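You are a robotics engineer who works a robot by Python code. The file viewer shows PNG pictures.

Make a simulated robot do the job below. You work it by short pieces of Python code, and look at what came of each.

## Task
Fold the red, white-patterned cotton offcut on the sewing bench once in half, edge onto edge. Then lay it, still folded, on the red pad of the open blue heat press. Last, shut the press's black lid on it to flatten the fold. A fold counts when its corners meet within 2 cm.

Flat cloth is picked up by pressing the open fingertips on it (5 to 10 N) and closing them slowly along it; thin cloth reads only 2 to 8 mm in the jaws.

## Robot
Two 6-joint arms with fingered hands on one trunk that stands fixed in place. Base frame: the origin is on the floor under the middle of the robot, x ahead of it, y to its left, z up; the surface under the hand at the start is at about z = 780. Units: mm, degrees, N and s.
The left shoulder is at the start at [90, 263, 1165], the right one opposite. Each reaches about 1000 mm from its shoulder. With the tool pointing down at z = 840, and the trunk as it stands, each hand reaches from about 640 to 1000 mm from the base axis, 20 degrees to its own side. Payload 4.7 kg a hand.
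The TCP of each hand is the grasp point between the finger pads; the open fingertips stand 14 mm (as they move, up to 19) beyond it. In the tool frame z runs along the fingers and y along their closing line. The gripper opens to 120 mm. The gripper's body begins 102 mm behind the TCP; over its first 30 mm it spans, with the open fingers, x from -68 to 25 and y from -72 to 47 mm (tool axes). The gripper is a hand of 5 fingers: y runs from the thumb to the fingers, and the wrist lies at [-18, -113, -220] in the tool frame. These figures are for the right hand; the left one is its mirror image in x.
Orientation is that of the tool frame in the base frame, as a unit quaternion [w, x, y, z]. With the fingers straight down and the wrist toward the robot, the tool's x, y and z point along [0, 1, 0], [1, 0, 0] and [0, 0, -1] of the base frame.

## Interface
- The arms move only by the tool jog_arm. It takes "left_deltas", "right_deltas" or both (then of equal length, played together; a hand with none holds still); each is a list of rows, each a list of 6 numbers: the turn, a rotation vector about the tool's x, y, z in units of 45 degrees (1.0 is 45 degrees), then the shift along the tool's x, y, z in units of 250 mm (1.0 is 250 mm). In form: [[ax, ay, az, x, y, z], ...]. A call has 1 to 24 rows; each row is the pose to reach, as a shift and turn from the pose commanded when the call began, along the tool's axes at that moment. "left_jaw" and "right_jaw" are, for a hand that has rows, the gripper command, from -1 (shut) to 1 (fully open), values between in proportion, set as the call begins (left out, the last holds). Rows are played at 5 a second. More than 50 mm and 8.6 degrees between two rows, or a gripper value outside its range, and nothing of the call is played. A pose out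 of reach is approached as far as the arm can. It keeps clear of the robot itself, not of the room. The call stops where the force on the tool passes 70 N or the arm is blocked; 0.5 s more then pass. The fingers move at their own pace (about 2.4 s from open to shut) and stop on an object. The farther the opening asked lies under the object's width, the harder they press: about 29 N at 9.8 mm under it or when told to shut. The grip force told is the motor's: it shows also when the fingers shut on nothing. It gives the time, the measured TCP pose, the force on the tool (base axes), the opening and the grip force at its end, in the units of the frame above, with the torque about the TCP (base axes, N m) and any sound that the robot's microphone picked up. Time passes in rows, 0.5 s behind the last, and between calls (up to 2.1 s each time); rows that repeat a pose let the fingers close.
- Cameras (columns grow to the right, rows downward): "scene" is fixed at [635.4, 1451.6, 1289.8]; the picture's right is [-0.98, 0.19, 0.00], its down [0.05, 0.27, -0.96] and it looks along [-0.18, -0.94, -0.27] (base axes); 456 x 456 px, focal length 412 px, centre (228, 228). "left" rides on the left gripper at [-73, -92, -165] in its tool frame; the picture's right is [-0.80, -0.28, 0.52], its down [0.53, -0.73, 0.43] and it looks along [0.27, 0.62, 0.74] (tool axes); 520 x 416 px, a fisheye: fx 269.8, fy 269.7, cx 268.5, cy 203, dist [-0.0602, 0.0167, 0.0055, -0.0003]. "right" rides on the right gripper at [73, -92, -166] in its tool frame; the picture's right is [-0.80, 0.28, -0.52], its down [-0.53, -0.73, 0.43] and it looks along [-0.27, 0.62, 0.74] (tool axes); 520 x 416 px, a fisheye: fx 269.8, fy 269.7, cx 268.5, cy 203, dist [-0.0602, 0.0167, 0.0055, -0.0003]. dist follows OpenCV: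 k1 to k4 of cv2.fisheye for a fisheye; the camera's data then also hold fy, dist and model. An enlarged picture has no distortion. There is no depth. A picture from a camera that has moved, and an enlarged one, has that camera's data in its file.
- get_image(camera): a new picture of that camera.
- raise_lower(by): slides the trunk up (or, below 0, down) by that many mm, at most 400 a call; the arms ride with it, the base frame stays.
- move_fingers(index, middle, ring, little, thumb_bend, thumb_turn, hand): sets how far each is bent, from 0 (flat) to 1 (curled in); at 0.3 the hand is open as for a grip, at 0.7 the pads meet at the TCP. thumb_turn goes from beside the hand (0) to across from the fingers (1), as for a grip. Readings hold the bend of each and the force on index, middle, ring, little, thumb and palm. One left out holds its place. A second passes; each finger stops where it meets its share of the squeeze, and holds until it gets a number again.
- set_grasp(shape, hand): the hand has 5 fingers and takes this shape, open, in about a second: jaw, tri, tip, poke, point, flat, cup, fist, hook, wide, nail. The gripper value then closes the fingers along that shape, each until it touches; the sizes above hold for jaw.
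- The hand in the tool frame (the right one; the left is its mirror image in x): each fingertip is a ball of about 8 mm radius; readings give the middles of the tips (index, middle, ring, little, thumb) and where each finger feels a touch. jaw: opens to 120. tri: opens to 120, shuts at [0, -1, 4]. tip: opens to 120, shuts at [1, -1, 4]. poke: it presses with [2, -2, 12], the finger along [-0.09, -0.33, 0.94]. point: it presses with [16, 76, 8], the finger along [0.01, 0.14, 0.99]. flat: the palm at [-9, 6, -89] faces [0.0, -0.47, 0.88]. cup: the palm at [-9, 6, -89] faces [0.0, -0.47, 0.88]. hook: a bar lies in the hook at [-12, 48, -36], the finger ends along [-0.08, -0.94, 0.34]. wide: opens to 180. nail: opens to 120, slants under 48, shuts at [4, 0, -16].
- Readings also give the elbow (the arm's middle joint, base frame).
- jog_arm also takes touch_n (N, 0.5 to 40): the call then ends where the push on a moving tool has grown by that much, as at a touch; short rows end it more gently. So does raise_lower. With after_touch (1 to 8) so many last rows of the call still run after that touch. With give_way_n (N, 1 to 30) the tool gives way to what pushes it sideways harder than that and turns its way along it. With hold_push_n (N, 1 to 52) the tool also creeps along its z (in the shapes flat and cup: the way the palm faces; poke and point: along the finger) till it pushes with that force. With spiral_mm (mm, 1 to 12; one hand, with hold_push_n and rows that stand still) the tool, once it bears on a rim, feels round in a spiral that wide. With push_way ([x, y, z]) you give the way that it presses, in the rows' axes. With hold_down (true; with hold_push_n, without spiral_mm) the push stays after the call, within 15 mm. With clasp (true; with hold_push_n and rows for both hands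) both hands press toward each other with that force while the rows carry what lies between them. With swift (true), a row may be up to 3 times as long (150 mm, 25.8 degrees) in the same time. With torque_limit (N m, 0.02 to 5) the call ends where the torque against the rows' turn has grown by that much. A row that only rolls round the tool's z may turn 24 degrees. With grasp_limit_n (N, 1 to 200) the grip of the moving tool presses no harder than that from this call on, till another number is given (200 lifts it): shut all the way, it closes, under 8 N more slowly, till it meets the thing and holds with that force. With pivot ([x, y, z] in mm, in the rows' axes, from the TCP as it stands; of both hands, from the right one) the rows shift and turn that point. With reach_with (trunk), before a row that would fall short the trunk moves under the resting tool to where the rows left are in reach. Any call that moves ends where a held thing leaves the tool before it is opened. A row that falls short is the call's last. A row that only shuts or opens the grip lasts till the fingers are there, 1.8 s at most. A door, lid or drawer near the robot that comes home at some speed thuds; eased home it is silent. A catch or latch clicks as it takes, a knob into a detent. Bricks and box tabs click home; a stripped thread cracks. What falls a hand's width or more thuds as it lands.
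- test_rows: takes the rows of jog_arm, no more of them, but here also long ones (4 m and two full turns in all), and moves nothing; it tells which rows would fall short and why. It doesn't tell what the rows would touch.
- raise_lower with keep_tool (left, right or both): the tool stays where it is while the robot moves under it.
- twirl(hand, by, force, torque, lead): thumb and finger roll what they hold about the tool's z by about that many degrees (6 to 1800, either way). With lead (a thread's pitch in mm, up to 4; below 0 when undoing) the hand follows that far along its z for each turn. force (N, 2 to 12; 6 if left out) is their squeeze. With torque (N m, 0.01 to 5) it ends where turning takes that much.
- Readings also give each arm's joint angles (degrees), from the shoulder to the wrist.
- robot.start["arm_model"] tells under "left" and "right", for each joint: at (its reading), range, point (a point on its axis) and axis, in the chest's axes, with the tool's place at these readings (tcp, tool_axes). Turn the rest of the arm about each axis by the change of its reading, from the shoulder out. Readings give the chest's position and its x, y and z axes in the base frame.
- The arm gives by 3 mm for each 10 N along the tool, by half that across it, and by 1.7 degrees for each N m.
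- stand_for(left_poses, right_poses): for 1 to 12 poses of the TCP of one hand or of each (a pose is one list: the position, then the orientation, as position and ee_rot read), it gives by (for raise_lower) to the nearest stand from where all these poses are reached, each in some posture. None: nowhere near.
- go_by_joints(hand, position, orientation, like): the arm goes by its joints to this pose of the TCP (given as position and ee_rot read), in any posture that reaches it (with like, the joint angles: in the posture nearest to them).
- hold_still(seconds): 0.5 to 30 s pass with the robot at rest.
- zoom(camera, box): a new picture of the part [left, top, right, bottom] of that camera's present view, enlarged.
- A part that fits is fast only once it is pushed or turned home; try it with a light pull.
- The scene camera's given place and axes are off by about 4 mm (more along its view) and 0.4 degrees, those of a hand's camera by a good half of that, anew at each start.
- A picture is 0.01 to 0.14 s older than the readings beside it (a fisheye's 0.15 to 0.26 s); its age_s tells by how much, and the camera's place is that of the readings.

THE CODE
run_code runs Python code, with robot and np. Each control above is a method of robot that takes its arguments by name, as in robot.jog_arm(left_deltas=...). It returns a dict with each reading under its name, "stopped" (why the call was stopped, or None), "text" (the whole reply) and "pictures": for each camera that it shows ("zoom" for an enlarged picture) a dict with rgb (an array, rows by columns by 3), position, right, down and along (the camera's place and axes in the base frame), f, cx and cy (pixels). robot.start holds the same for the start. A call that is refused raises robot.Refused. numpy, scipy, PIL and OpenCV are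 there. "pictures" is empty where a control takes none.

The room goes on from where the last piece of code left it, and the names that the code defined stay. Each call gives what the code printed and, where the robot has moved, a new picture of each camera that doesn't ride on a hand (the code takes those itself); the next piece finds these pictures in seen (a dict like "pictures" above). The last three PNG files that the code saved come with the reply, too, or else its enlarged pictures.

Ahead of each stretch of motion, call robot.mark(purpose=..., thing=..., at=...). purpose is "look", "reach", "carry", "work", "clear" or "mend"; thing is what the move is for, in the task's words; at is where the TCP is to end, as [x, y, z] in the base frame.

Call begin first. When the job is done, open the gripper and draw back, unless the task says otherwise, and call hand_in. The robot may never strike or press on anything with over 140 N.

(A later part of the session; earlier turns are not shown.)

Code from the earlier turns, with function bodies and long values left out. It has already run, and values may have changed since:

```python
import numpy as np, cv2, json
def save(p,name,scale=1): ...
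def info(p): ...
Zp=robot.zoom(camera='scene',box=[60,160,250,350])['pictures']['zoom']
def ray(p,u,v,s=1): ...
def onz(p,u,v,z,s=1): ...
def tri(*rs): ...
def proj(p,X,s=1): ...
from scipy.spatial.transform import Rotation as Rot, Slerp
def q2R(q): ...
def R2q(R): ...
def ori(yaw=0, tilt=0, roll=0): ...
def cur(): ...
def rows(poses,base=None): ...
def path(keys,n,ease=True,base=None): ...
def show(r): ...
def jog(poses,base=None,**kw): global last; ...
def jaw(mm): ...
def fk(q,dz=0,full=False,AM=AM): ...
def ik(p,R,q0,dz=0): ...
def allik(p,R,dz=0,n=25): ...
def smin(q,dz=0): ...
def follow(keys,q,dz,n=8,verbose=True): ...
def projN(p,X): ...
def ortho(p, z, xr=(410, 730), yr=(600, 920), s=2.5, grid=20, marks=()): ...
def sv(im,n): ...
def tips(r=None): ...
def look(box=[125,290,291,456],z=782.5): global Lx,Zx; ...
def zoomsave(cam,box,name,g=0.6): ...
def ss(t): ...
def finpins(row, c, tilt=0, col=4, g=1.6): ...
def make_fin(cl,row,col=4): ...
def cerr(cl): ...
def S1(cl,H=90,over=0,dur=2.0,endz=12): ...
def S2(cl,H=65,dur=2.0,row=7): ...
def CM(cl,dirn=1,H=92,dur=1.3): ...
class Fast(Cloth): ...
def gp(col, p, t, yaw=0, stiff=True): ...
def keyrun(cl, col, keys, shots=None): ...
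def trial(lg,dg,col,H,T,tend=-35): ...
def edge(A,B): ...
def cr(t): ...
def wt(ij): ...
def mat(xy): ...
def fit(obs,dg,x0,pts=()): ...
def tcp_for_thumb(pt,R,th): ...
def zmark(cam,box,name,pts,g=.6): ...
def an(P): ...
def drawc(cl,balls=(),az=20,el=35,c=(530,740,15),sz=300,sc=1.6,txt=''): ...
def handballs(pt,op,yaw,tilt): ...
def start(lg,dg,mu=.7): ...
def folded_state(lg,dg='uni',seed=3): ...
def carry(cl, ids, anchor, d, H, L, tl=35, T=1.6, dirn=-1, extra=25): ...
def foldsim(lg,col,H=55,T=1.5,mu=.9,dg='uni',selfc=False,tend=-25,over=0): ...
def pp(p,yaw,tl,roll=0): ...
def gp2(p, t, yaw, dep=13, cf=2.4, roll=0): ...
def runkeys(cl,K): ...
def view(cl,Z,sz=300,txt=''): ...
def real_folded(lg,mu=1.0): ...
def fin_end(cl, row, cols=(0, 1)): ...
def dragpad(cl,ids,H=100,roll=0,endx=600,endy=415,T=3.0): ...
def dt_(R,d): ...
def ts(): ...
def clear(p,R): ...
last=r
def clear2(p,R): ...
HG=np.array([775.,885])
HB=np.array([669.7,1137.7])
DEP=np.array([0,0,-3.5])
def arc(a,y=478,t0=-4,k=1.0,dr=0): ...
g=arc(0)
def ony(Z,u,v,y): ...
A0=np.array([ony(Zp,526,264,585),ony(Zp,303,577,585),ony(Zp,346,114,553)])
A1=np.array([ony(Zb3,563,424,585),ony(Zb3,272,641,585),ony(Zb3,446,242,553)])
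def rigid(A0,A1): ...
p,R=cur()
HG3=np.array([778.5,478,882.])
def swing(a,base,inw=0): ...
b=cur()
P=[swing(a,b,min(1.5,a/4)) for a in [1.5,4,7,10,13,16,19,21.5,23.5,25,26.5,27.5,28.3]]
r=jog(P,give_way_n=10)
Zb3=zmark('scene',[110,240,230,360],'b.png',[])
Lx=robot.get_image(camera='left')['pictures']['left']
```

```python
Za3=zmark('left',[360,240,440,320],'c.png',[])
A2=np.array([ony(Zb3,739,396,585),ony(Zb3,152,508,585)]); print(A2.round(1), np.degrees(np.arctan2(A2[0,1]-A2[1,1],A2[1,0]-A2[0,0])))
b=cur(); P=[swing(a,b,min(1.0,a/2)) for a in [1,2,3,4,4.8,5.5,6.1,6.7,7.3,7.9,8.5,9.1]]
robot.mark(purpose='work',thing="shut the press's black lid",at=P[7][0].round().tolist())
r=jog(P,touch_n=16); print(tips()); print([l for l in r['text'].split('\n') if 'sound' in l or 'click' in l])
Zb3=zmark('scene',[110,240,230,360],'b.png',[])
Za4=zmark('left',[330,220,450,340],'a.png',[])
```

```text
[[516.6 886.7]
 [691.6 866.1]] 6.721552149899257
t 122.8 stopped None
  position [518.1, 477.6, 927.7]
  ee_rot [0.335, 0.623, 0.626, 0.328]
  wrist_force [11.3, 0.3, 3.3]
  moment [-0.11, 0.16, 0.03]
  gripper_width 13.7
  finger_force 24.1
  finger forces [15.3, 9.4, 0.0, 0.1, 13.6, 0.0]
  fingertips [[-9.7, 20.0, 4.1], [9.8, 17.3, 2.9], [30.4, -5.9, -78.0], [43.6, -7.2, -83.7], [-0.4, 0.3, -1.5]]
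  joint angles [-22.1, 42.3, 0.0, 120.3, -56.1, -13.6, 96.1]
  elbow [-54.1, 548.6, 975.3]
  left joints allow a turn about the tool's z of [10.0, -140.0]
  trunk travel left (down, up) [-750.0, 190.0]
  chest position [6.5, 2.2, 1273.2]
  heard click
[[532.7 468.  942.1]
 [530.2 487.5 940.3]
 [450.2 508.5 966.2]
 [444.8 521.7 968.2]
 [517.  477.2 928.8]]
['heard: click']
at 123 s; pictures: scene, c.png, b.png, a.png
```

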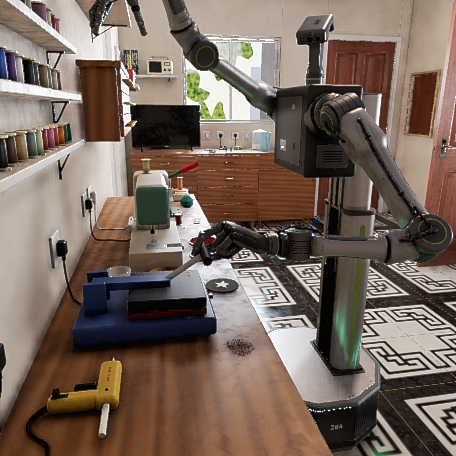

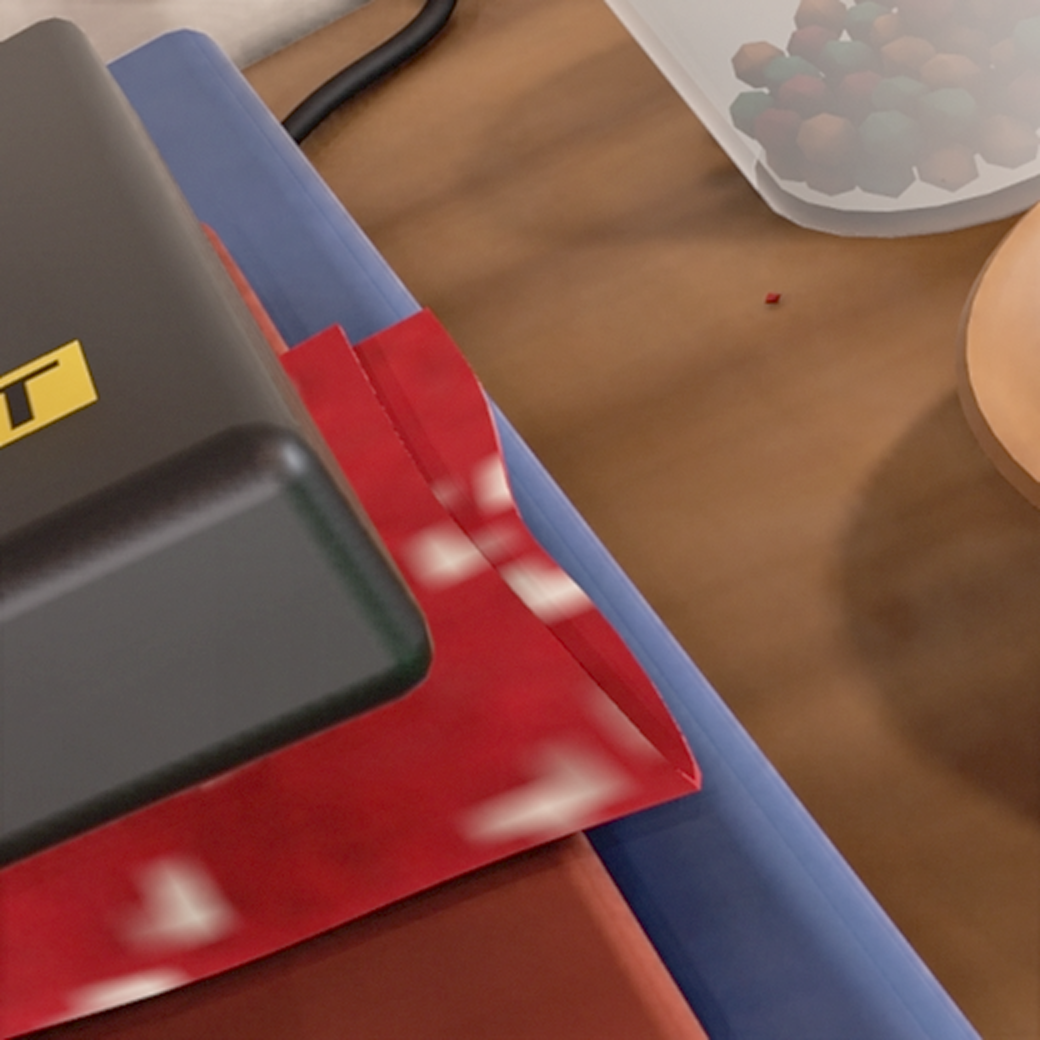

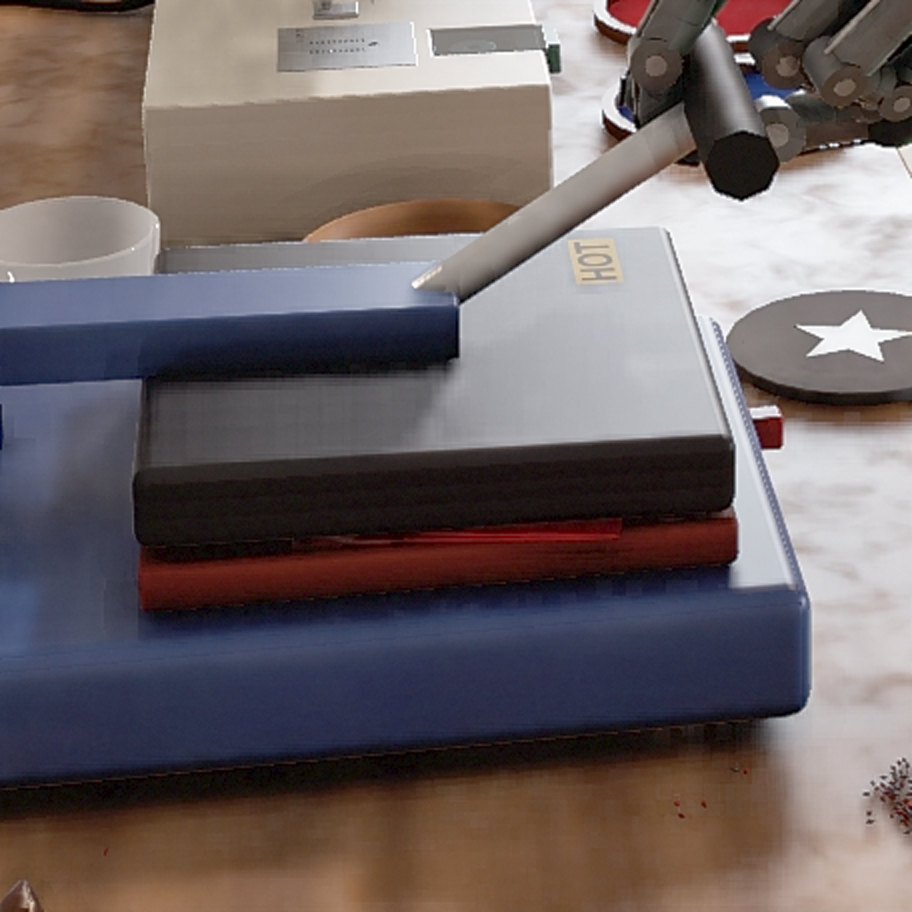

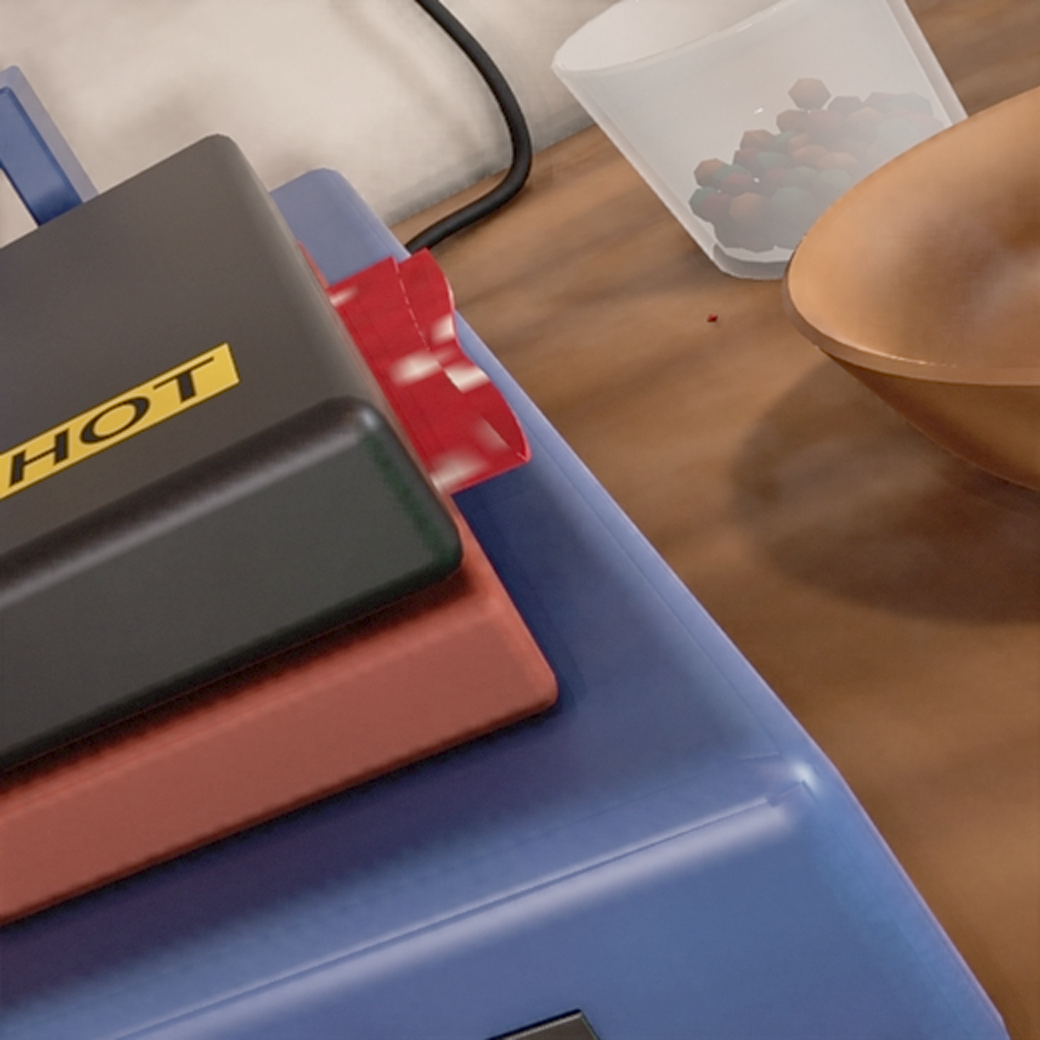

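```python
print(cur())
print({k:v for k,v in last.items() if k not in ('pictures','text')})
print(last['text'])
```

```text
(array([518.1, 477.6, 927.7]), Rotation.from_matrix(array([[ 8.94166315e-04,  5.60340223e-01,  8.28262057e-01],
                            [ 9.99941989e-01,  8.38956046e-03, -6.75525648e-03],
                            [-1.07339965e-02,  8.28220049e-01, -5.60300216e-01]])))
{'stopped': None, 'time': 122.8, 'left_position': [518.1, 477.6, 927.7], 'left_ee_rot': [0.335, 0.623, 0.626, 0.328], 'left_wrist_force': [11.3, 0.3, 3.3], 'left_moment': [-0.11, 0.16, 0.03], 'left_gripper_width': 13.7, 'left_finger_force': 24.1, 'left_shape': 'tri', 'left_bend': [0.62, 0.65, 1.0, 1.0, 0.74, 1.0], 'left_finger forces': [15.3, 9.4, 0.0, 0.1, 13.6, 0.0], 'left_fingertips': [[-9.7, 20.0, 4.1], [9.8, 17.3, 2.9], [30.4, -5.9, -78.0], [43.6, -7.2, -83.7], [-0.4, 0.3, -1.5]], 'left_touch': [[-12.0, 22.8, -8.8], [11.2, 18.7, -1.9], None, None, [-1.1, 3.0, -9.3]], 'left_joint angles': [-22.1, 42.3, 0.0, 120.3, -56.1, -13.6, 96.1], 'left_elbow': [-54.1, 548.6, 975.3], 'right_position': [704.9, 89.0, 1509.2], 'right_ee_rot': [0.0, 0.707, 0.707, -0.001], 'right_wrist_force': [0.4, -0.4, 0.7], 'right_moment': [-0.01, 0.03, 0.01], 'right_gripper_width': 119.7, 'right_finger_force': 0.0, 'right_shape': 'jaw', 'right_bend': [0.3, 0.3, 0.3, 0.3, 0.3, 0.97], 'right_finger forces': [0.1, 0.0, 0.1, 0.0, 0.0, 0.0], 'right_fingertips': [[7.3, 68.1, 3.6], [-13.4, 67.7, 4.7], [-33.3, 68.5, 0.1], [-50.7, 67.0, -22.6], [-0.1, -69.6, 2.9]], 'right_joint angles': [117.7, 1.9, 0.0, 40.0, 11.6, -115.7, 30.9], 'right_elbow': [439.5, -85.0, 1481.8], "left joints allow a turn about the tool's z of": [10.0, -140.0], 'trunk travel left (down, up)': [-750.0, 190.0], 'chest position': [6.5, 2.2,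 1273.2], 'chest axes': [[1.0, -0.0001, -0.0043], [0.0001, 1.0, -0.0023], [0.0043, 0.0023, 1.0]], 'heard': 'click'}
time: 122.8
left_position: [518.1, 477.6, 927.7]
left_ee_rot: [0.335, 0.623, 0.626, 0.328]
left_wrist_force: [11.3, 0.3, 3.3]
left_moment: [-0.11, 0.16, 0.03]
left_gripper_width: 13.7
left_finger_force: 24.1
left_shape: tri
left_bend: [0.62, 0.65, 1.0, 1.0, 0.74, 1.0]
left_finger forces: [15.3, 9.4, 0.0, 0.1, 13.6, 0.0]
left_fingertips: [[-9.7, 20.0, 4.1], [9.8, 17.3, 2.9], [30.4, -5.9, -78.0], [43.6, -7.2, -83.7], [-0.4, 0.3, -1.5]]
left_touch: [[-12.0, 22.8, -8.8], [11.2, 18.7, -1.9], -, -, [-1.1, 3.0, -9.3]]
left_joint angles: [-22.1, 42.3, 0.0, 120.3, -56.1, -13.6, 96.1]
left_elbow: [-54.1, 548.6, 975.3]
right_position: [704.9, 89.0, 1509.2]
right_ee_rot: [0.0, 0.707, 0.707, -0.001]
right_wrist_force: [0.4, -0.4, 0.7]
right_moment: [-0.01, 0.03, 0.01]
right_gripper_width: 119.7
right_finger_force: 0.0
right_shape: jaw
right_bend: [0.3, 0.3, 0.3, 0.3, 0.3, 0.97]
right_finger forces: [0.1, 0.0, 0.1, 0.0, 0.0, 0.0]
right_fingertips: [[7.3, 68.1, 3.6], [-13.4, 67.7, 4.7], [-33.3, 68.5, 0.1], [-50.7, 67.0, -22.6], [-0.1, -69.6, 2.9]]
right_joint angles: [117.7, 1.9, 0.0, 40.0, 11.6, -115.7, 30.9]
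right_elbow: [439.5, -85.0, 1481.8]
left joints allow a turn about the tool's z of: [10.0, -140.0]
trunk travel left (down, up): [-750.0, 190.0]
chest position: [6.5, 2.2, 1273.2]
chest axes: [[1.0, -0.0001, -0.0043], [0.0001, 1.0, -0.0023], [0.0043, 0.0023, 1.0]]
heard: click
at 123 s; pictures: none, as the robot has not moved
```

```python
p0,R0=cur(); zt=R0.apply([0,0,1]); yt=R0.apply([0,1,0])
keys=[(p0-30*zt+5*yt,ori(0,52)),(np.array([476,478,972.]),ori(0,45)),(np.array([478,478,1050.]),ori(0,35))]
q=np.array(last['left_joint angles'])
follow([('k%d'%i,k[0],k[1]) for i,k in enumerate(keys)],q,120,8)
P=path(keys,9)
for p,R in P:
    bar=R.inv().apply(np.array([510,478,945])-p)
    print(p.round(), 'bar in tool',bar.round())
print(robot.test_rows(left_deltas=rows(P))['text'])
```

```text
k0      [-25.  49.   0. 126. -40. -19.  84.] err 0.0 smin 29 elbow [ -63.  581. 1013.]
  k1      [-28.  59.   0. 133. -25. -29.  79.] err 0.0 smin 44 elbow [ -59.  626. 1078.]
  k2      [-32.  94.   0. 141. -18. -44. 105.] err 0.0 smin 23 elbow [  36.  692. 1304.]
[512. 478. 933.] bar in tool [ 0.  9. -9.]
[501. 478. 944.] bar in tool [0. 7. 7.]
[487. 478. 957.] bar in tool [ 0.  6. 25.]
[476. 478. 969.] bar in tool [ 0.  6. 41.]
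[476. 478. 985.] bar in tool [ 0. -3. 53.]
[ 476.  478. 1003.] bar in tool [  0. -12.  66.]
[ 477.  478. 1023.] bar in tool [  0. -22.  82.]
[ 477.  478. 1041.] bar in tool [  0. -30.  97.]
[ 478.  478. 1050.] bar in tool [  0. -34. 104.]
every row is in reach
left fingertips at the last pose, as now bent (base frame): [[494.0, 467.0, 1057.0], [490.0, 487.0, 1057.0], [425.0, 507.0, 1110.0], [420.0, 521.0, 1114.0], [475.0, 476.0, 1051.0]]
at 123 s; pictures: scene
```

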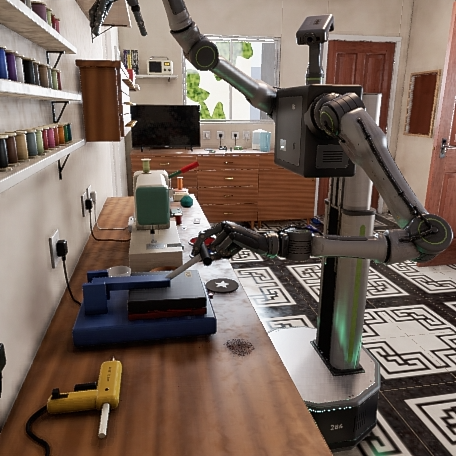

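```python
keys=[(p0-30*zt+5*yt,ori(0,52)),(np.array([472,480,972.]),ori(0,45)),(np.array([465,495,1020.]),ori(0,38))]
follow([('k%d'%i,k[0],k[1]) for i,k in enumerate(keys)],q,120,8)
robot.mark(purpose='clear',thing="the press's black lid",at=[465,495,1020])
P=[(p0,R0)]*6+path(keys,9)
r=jog(P,left_jaw=jaw(72))
print(r.get('heard'))
z=robot.zoom(camera='scene',box=[60,220,250,380])
from PIL import Image
Image.fromarray(z['pictures']['zoom']['rgb']).save('z.png')
```

```text
k0      [-25.  49.   0. 126. -40. -19.  84.] err 0.0 smin 29 elbow [ -63.  581. 1013.]
  k1      [-29.  60.   0. 133. -27. -28.  81.] err 0.0 smin 44 elbow [ -62.  629. 1084.]
  k2      [-35.  85.   0. 138. -28. -39. 104.] err 0.0 smin 36 elbow [  -6.  688. 1251.]
t 128.9 stopped None
  position [461.9, 494.8, 1019.6]
  ee_rot [0.231, 0.667, 0.668, 0.234]
  wrist_force [0.2, 0.0, -0.1]
  moment [0.01, 0.01, 0.02]
  gripper_width 72.8
  finger_force 0.1
  finger forces [0.0, 0.1, 0.1, 0.1, 0.1, 0.0]
  fingertips [[-9.9, 44.2, 5.3], [10.1, 45.5, 4.4], [29.2, -8.4, -65.9], [43.2, -10.0, -74.3], [-0.2, -44.8, 3.7]]
  joint angles [-35.4, 84.9, 0.0, 139.2, -28.7, -40.5, 103.9]
  elbow [-9.5, 687.2, 1249.8]
  left joints allow a turn about the tool's z of [20.0, -20.0]
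  trunk travel left (down, up) [-750.0, 190.0]
  chest position [3.8, 3.0, 1273.8]
None
at 129 s; pictures: scene, z.png
```

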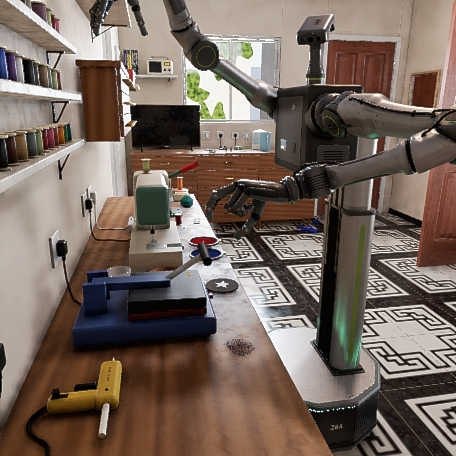

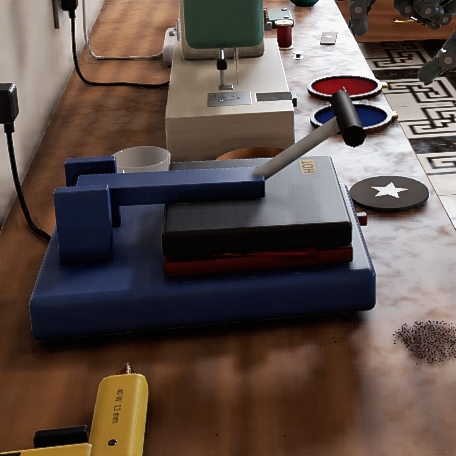

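```python
z=robot.zoom(camera='scene',box=[122,262,218,332])
Image.fromarray(z['pictures']['zoom']['rgb']).resize((912,912*z['pictures']['zoom']['rgb'].shape[0]//z['pictures']['zoom']['rgb'].shape[1]),Image.LANCZOS).save('z.png')
g=robot.get_image(camera='left')
Image.fromarray(g['pictures']['left']['rgb']).resize((1040,832),Image.LANCZOS).save('l.png')
g2=robot.get_image(camera='right')
Image.fromarray(g2['pictures']['right']['rgb']).resize((1040,832),Image.LANCZOS).save('r.png')
```

```text
at 129 s; pictures: z.png, l.png, r.png
```

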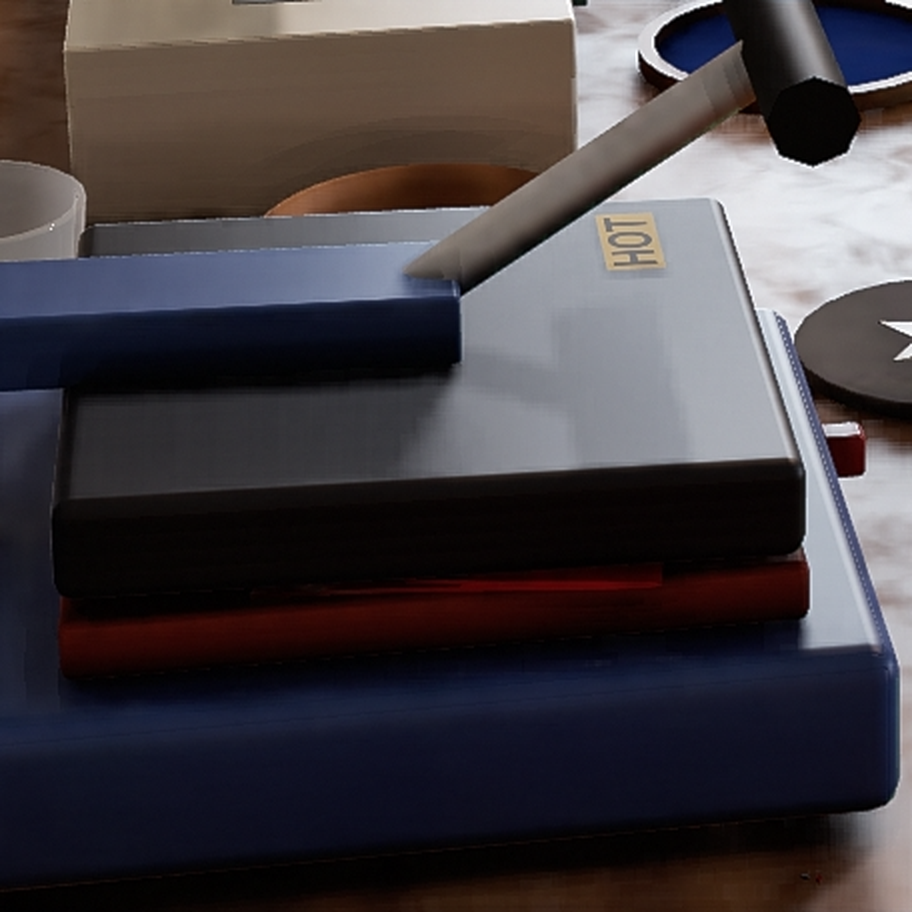

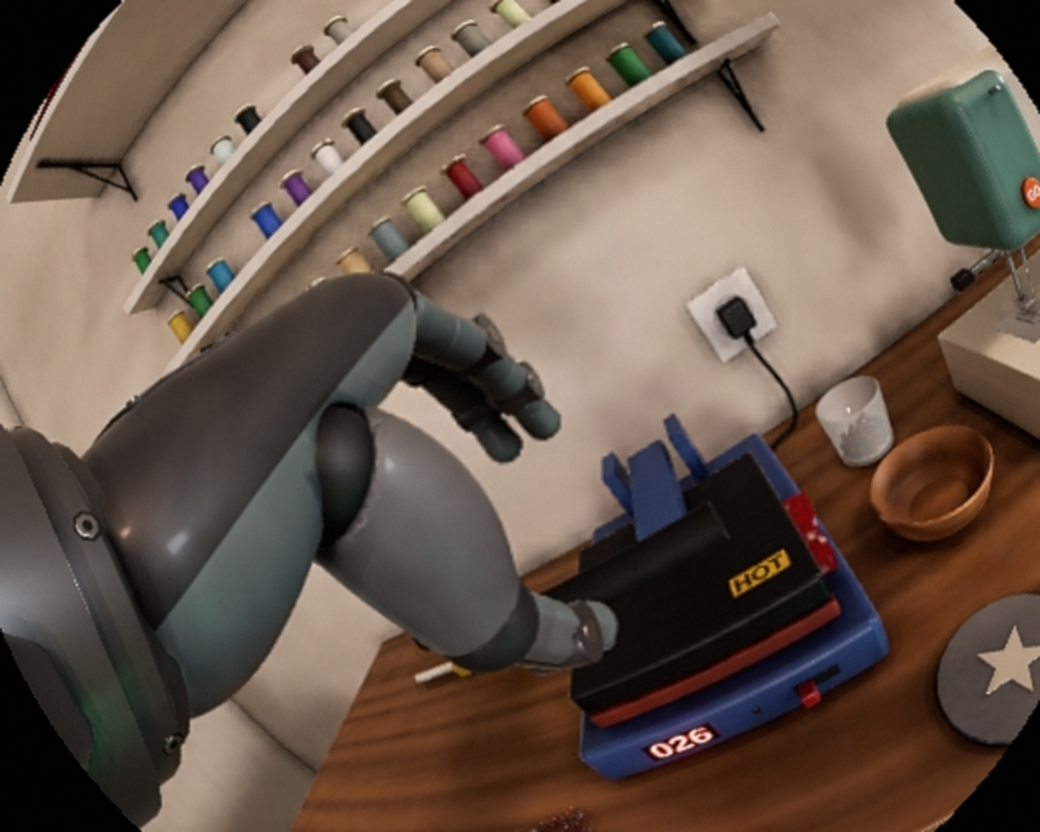

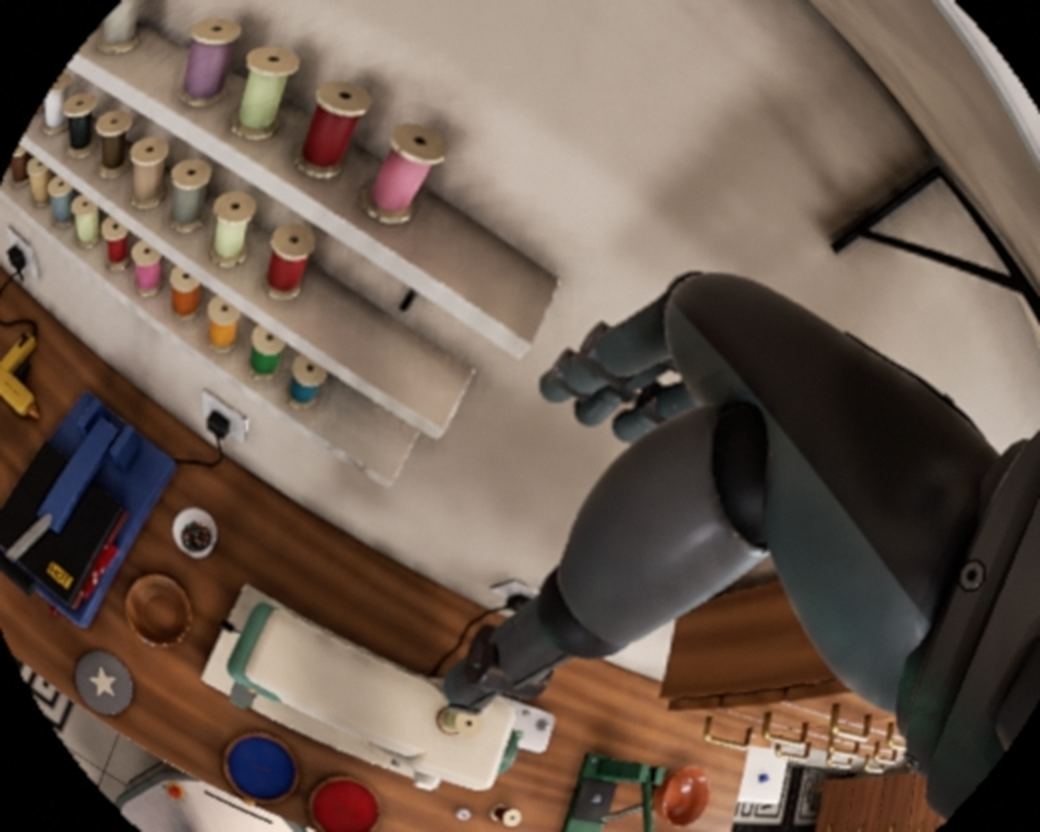

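```python
z=robot.zoom(camera='left',box=[365,230,445,310])
a=z['pictures']['zoom']['rgb']
Image.fromarray(a).resize((900,900*a.shape[0]//a.shape[1]),Image.LANCZOS).save('z.png')
```

```text
at 129 s; pictures: z.png
```

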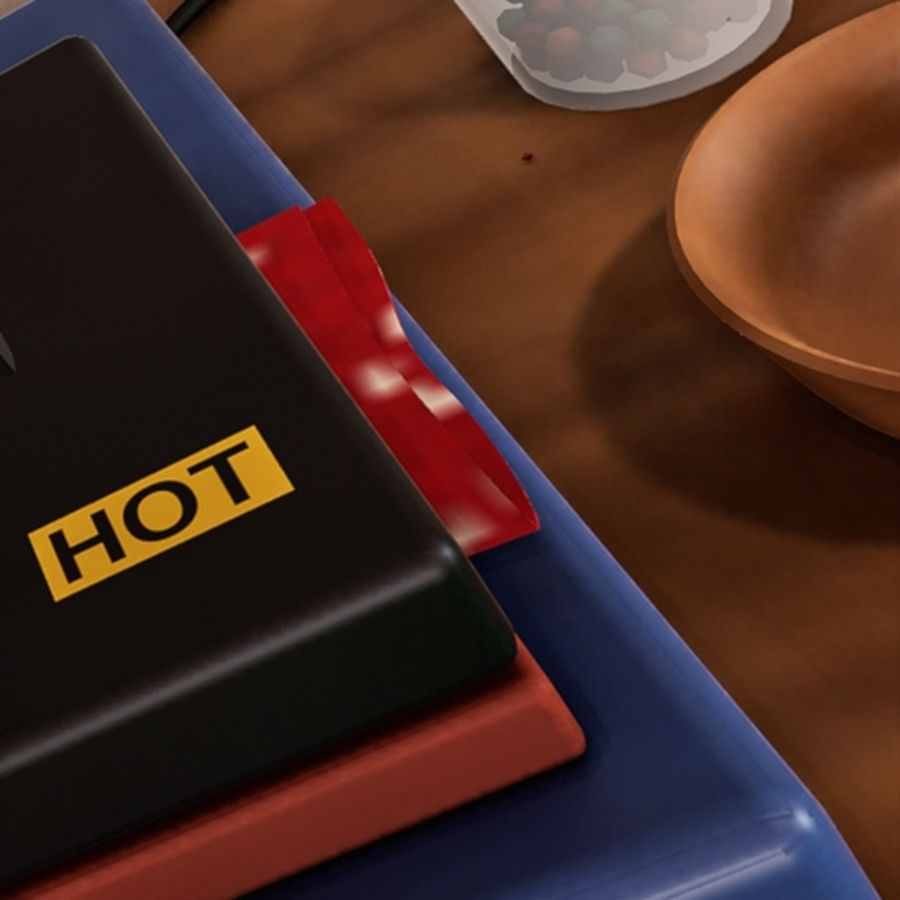

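Request:
hand_in()

```text
Handed in.
```

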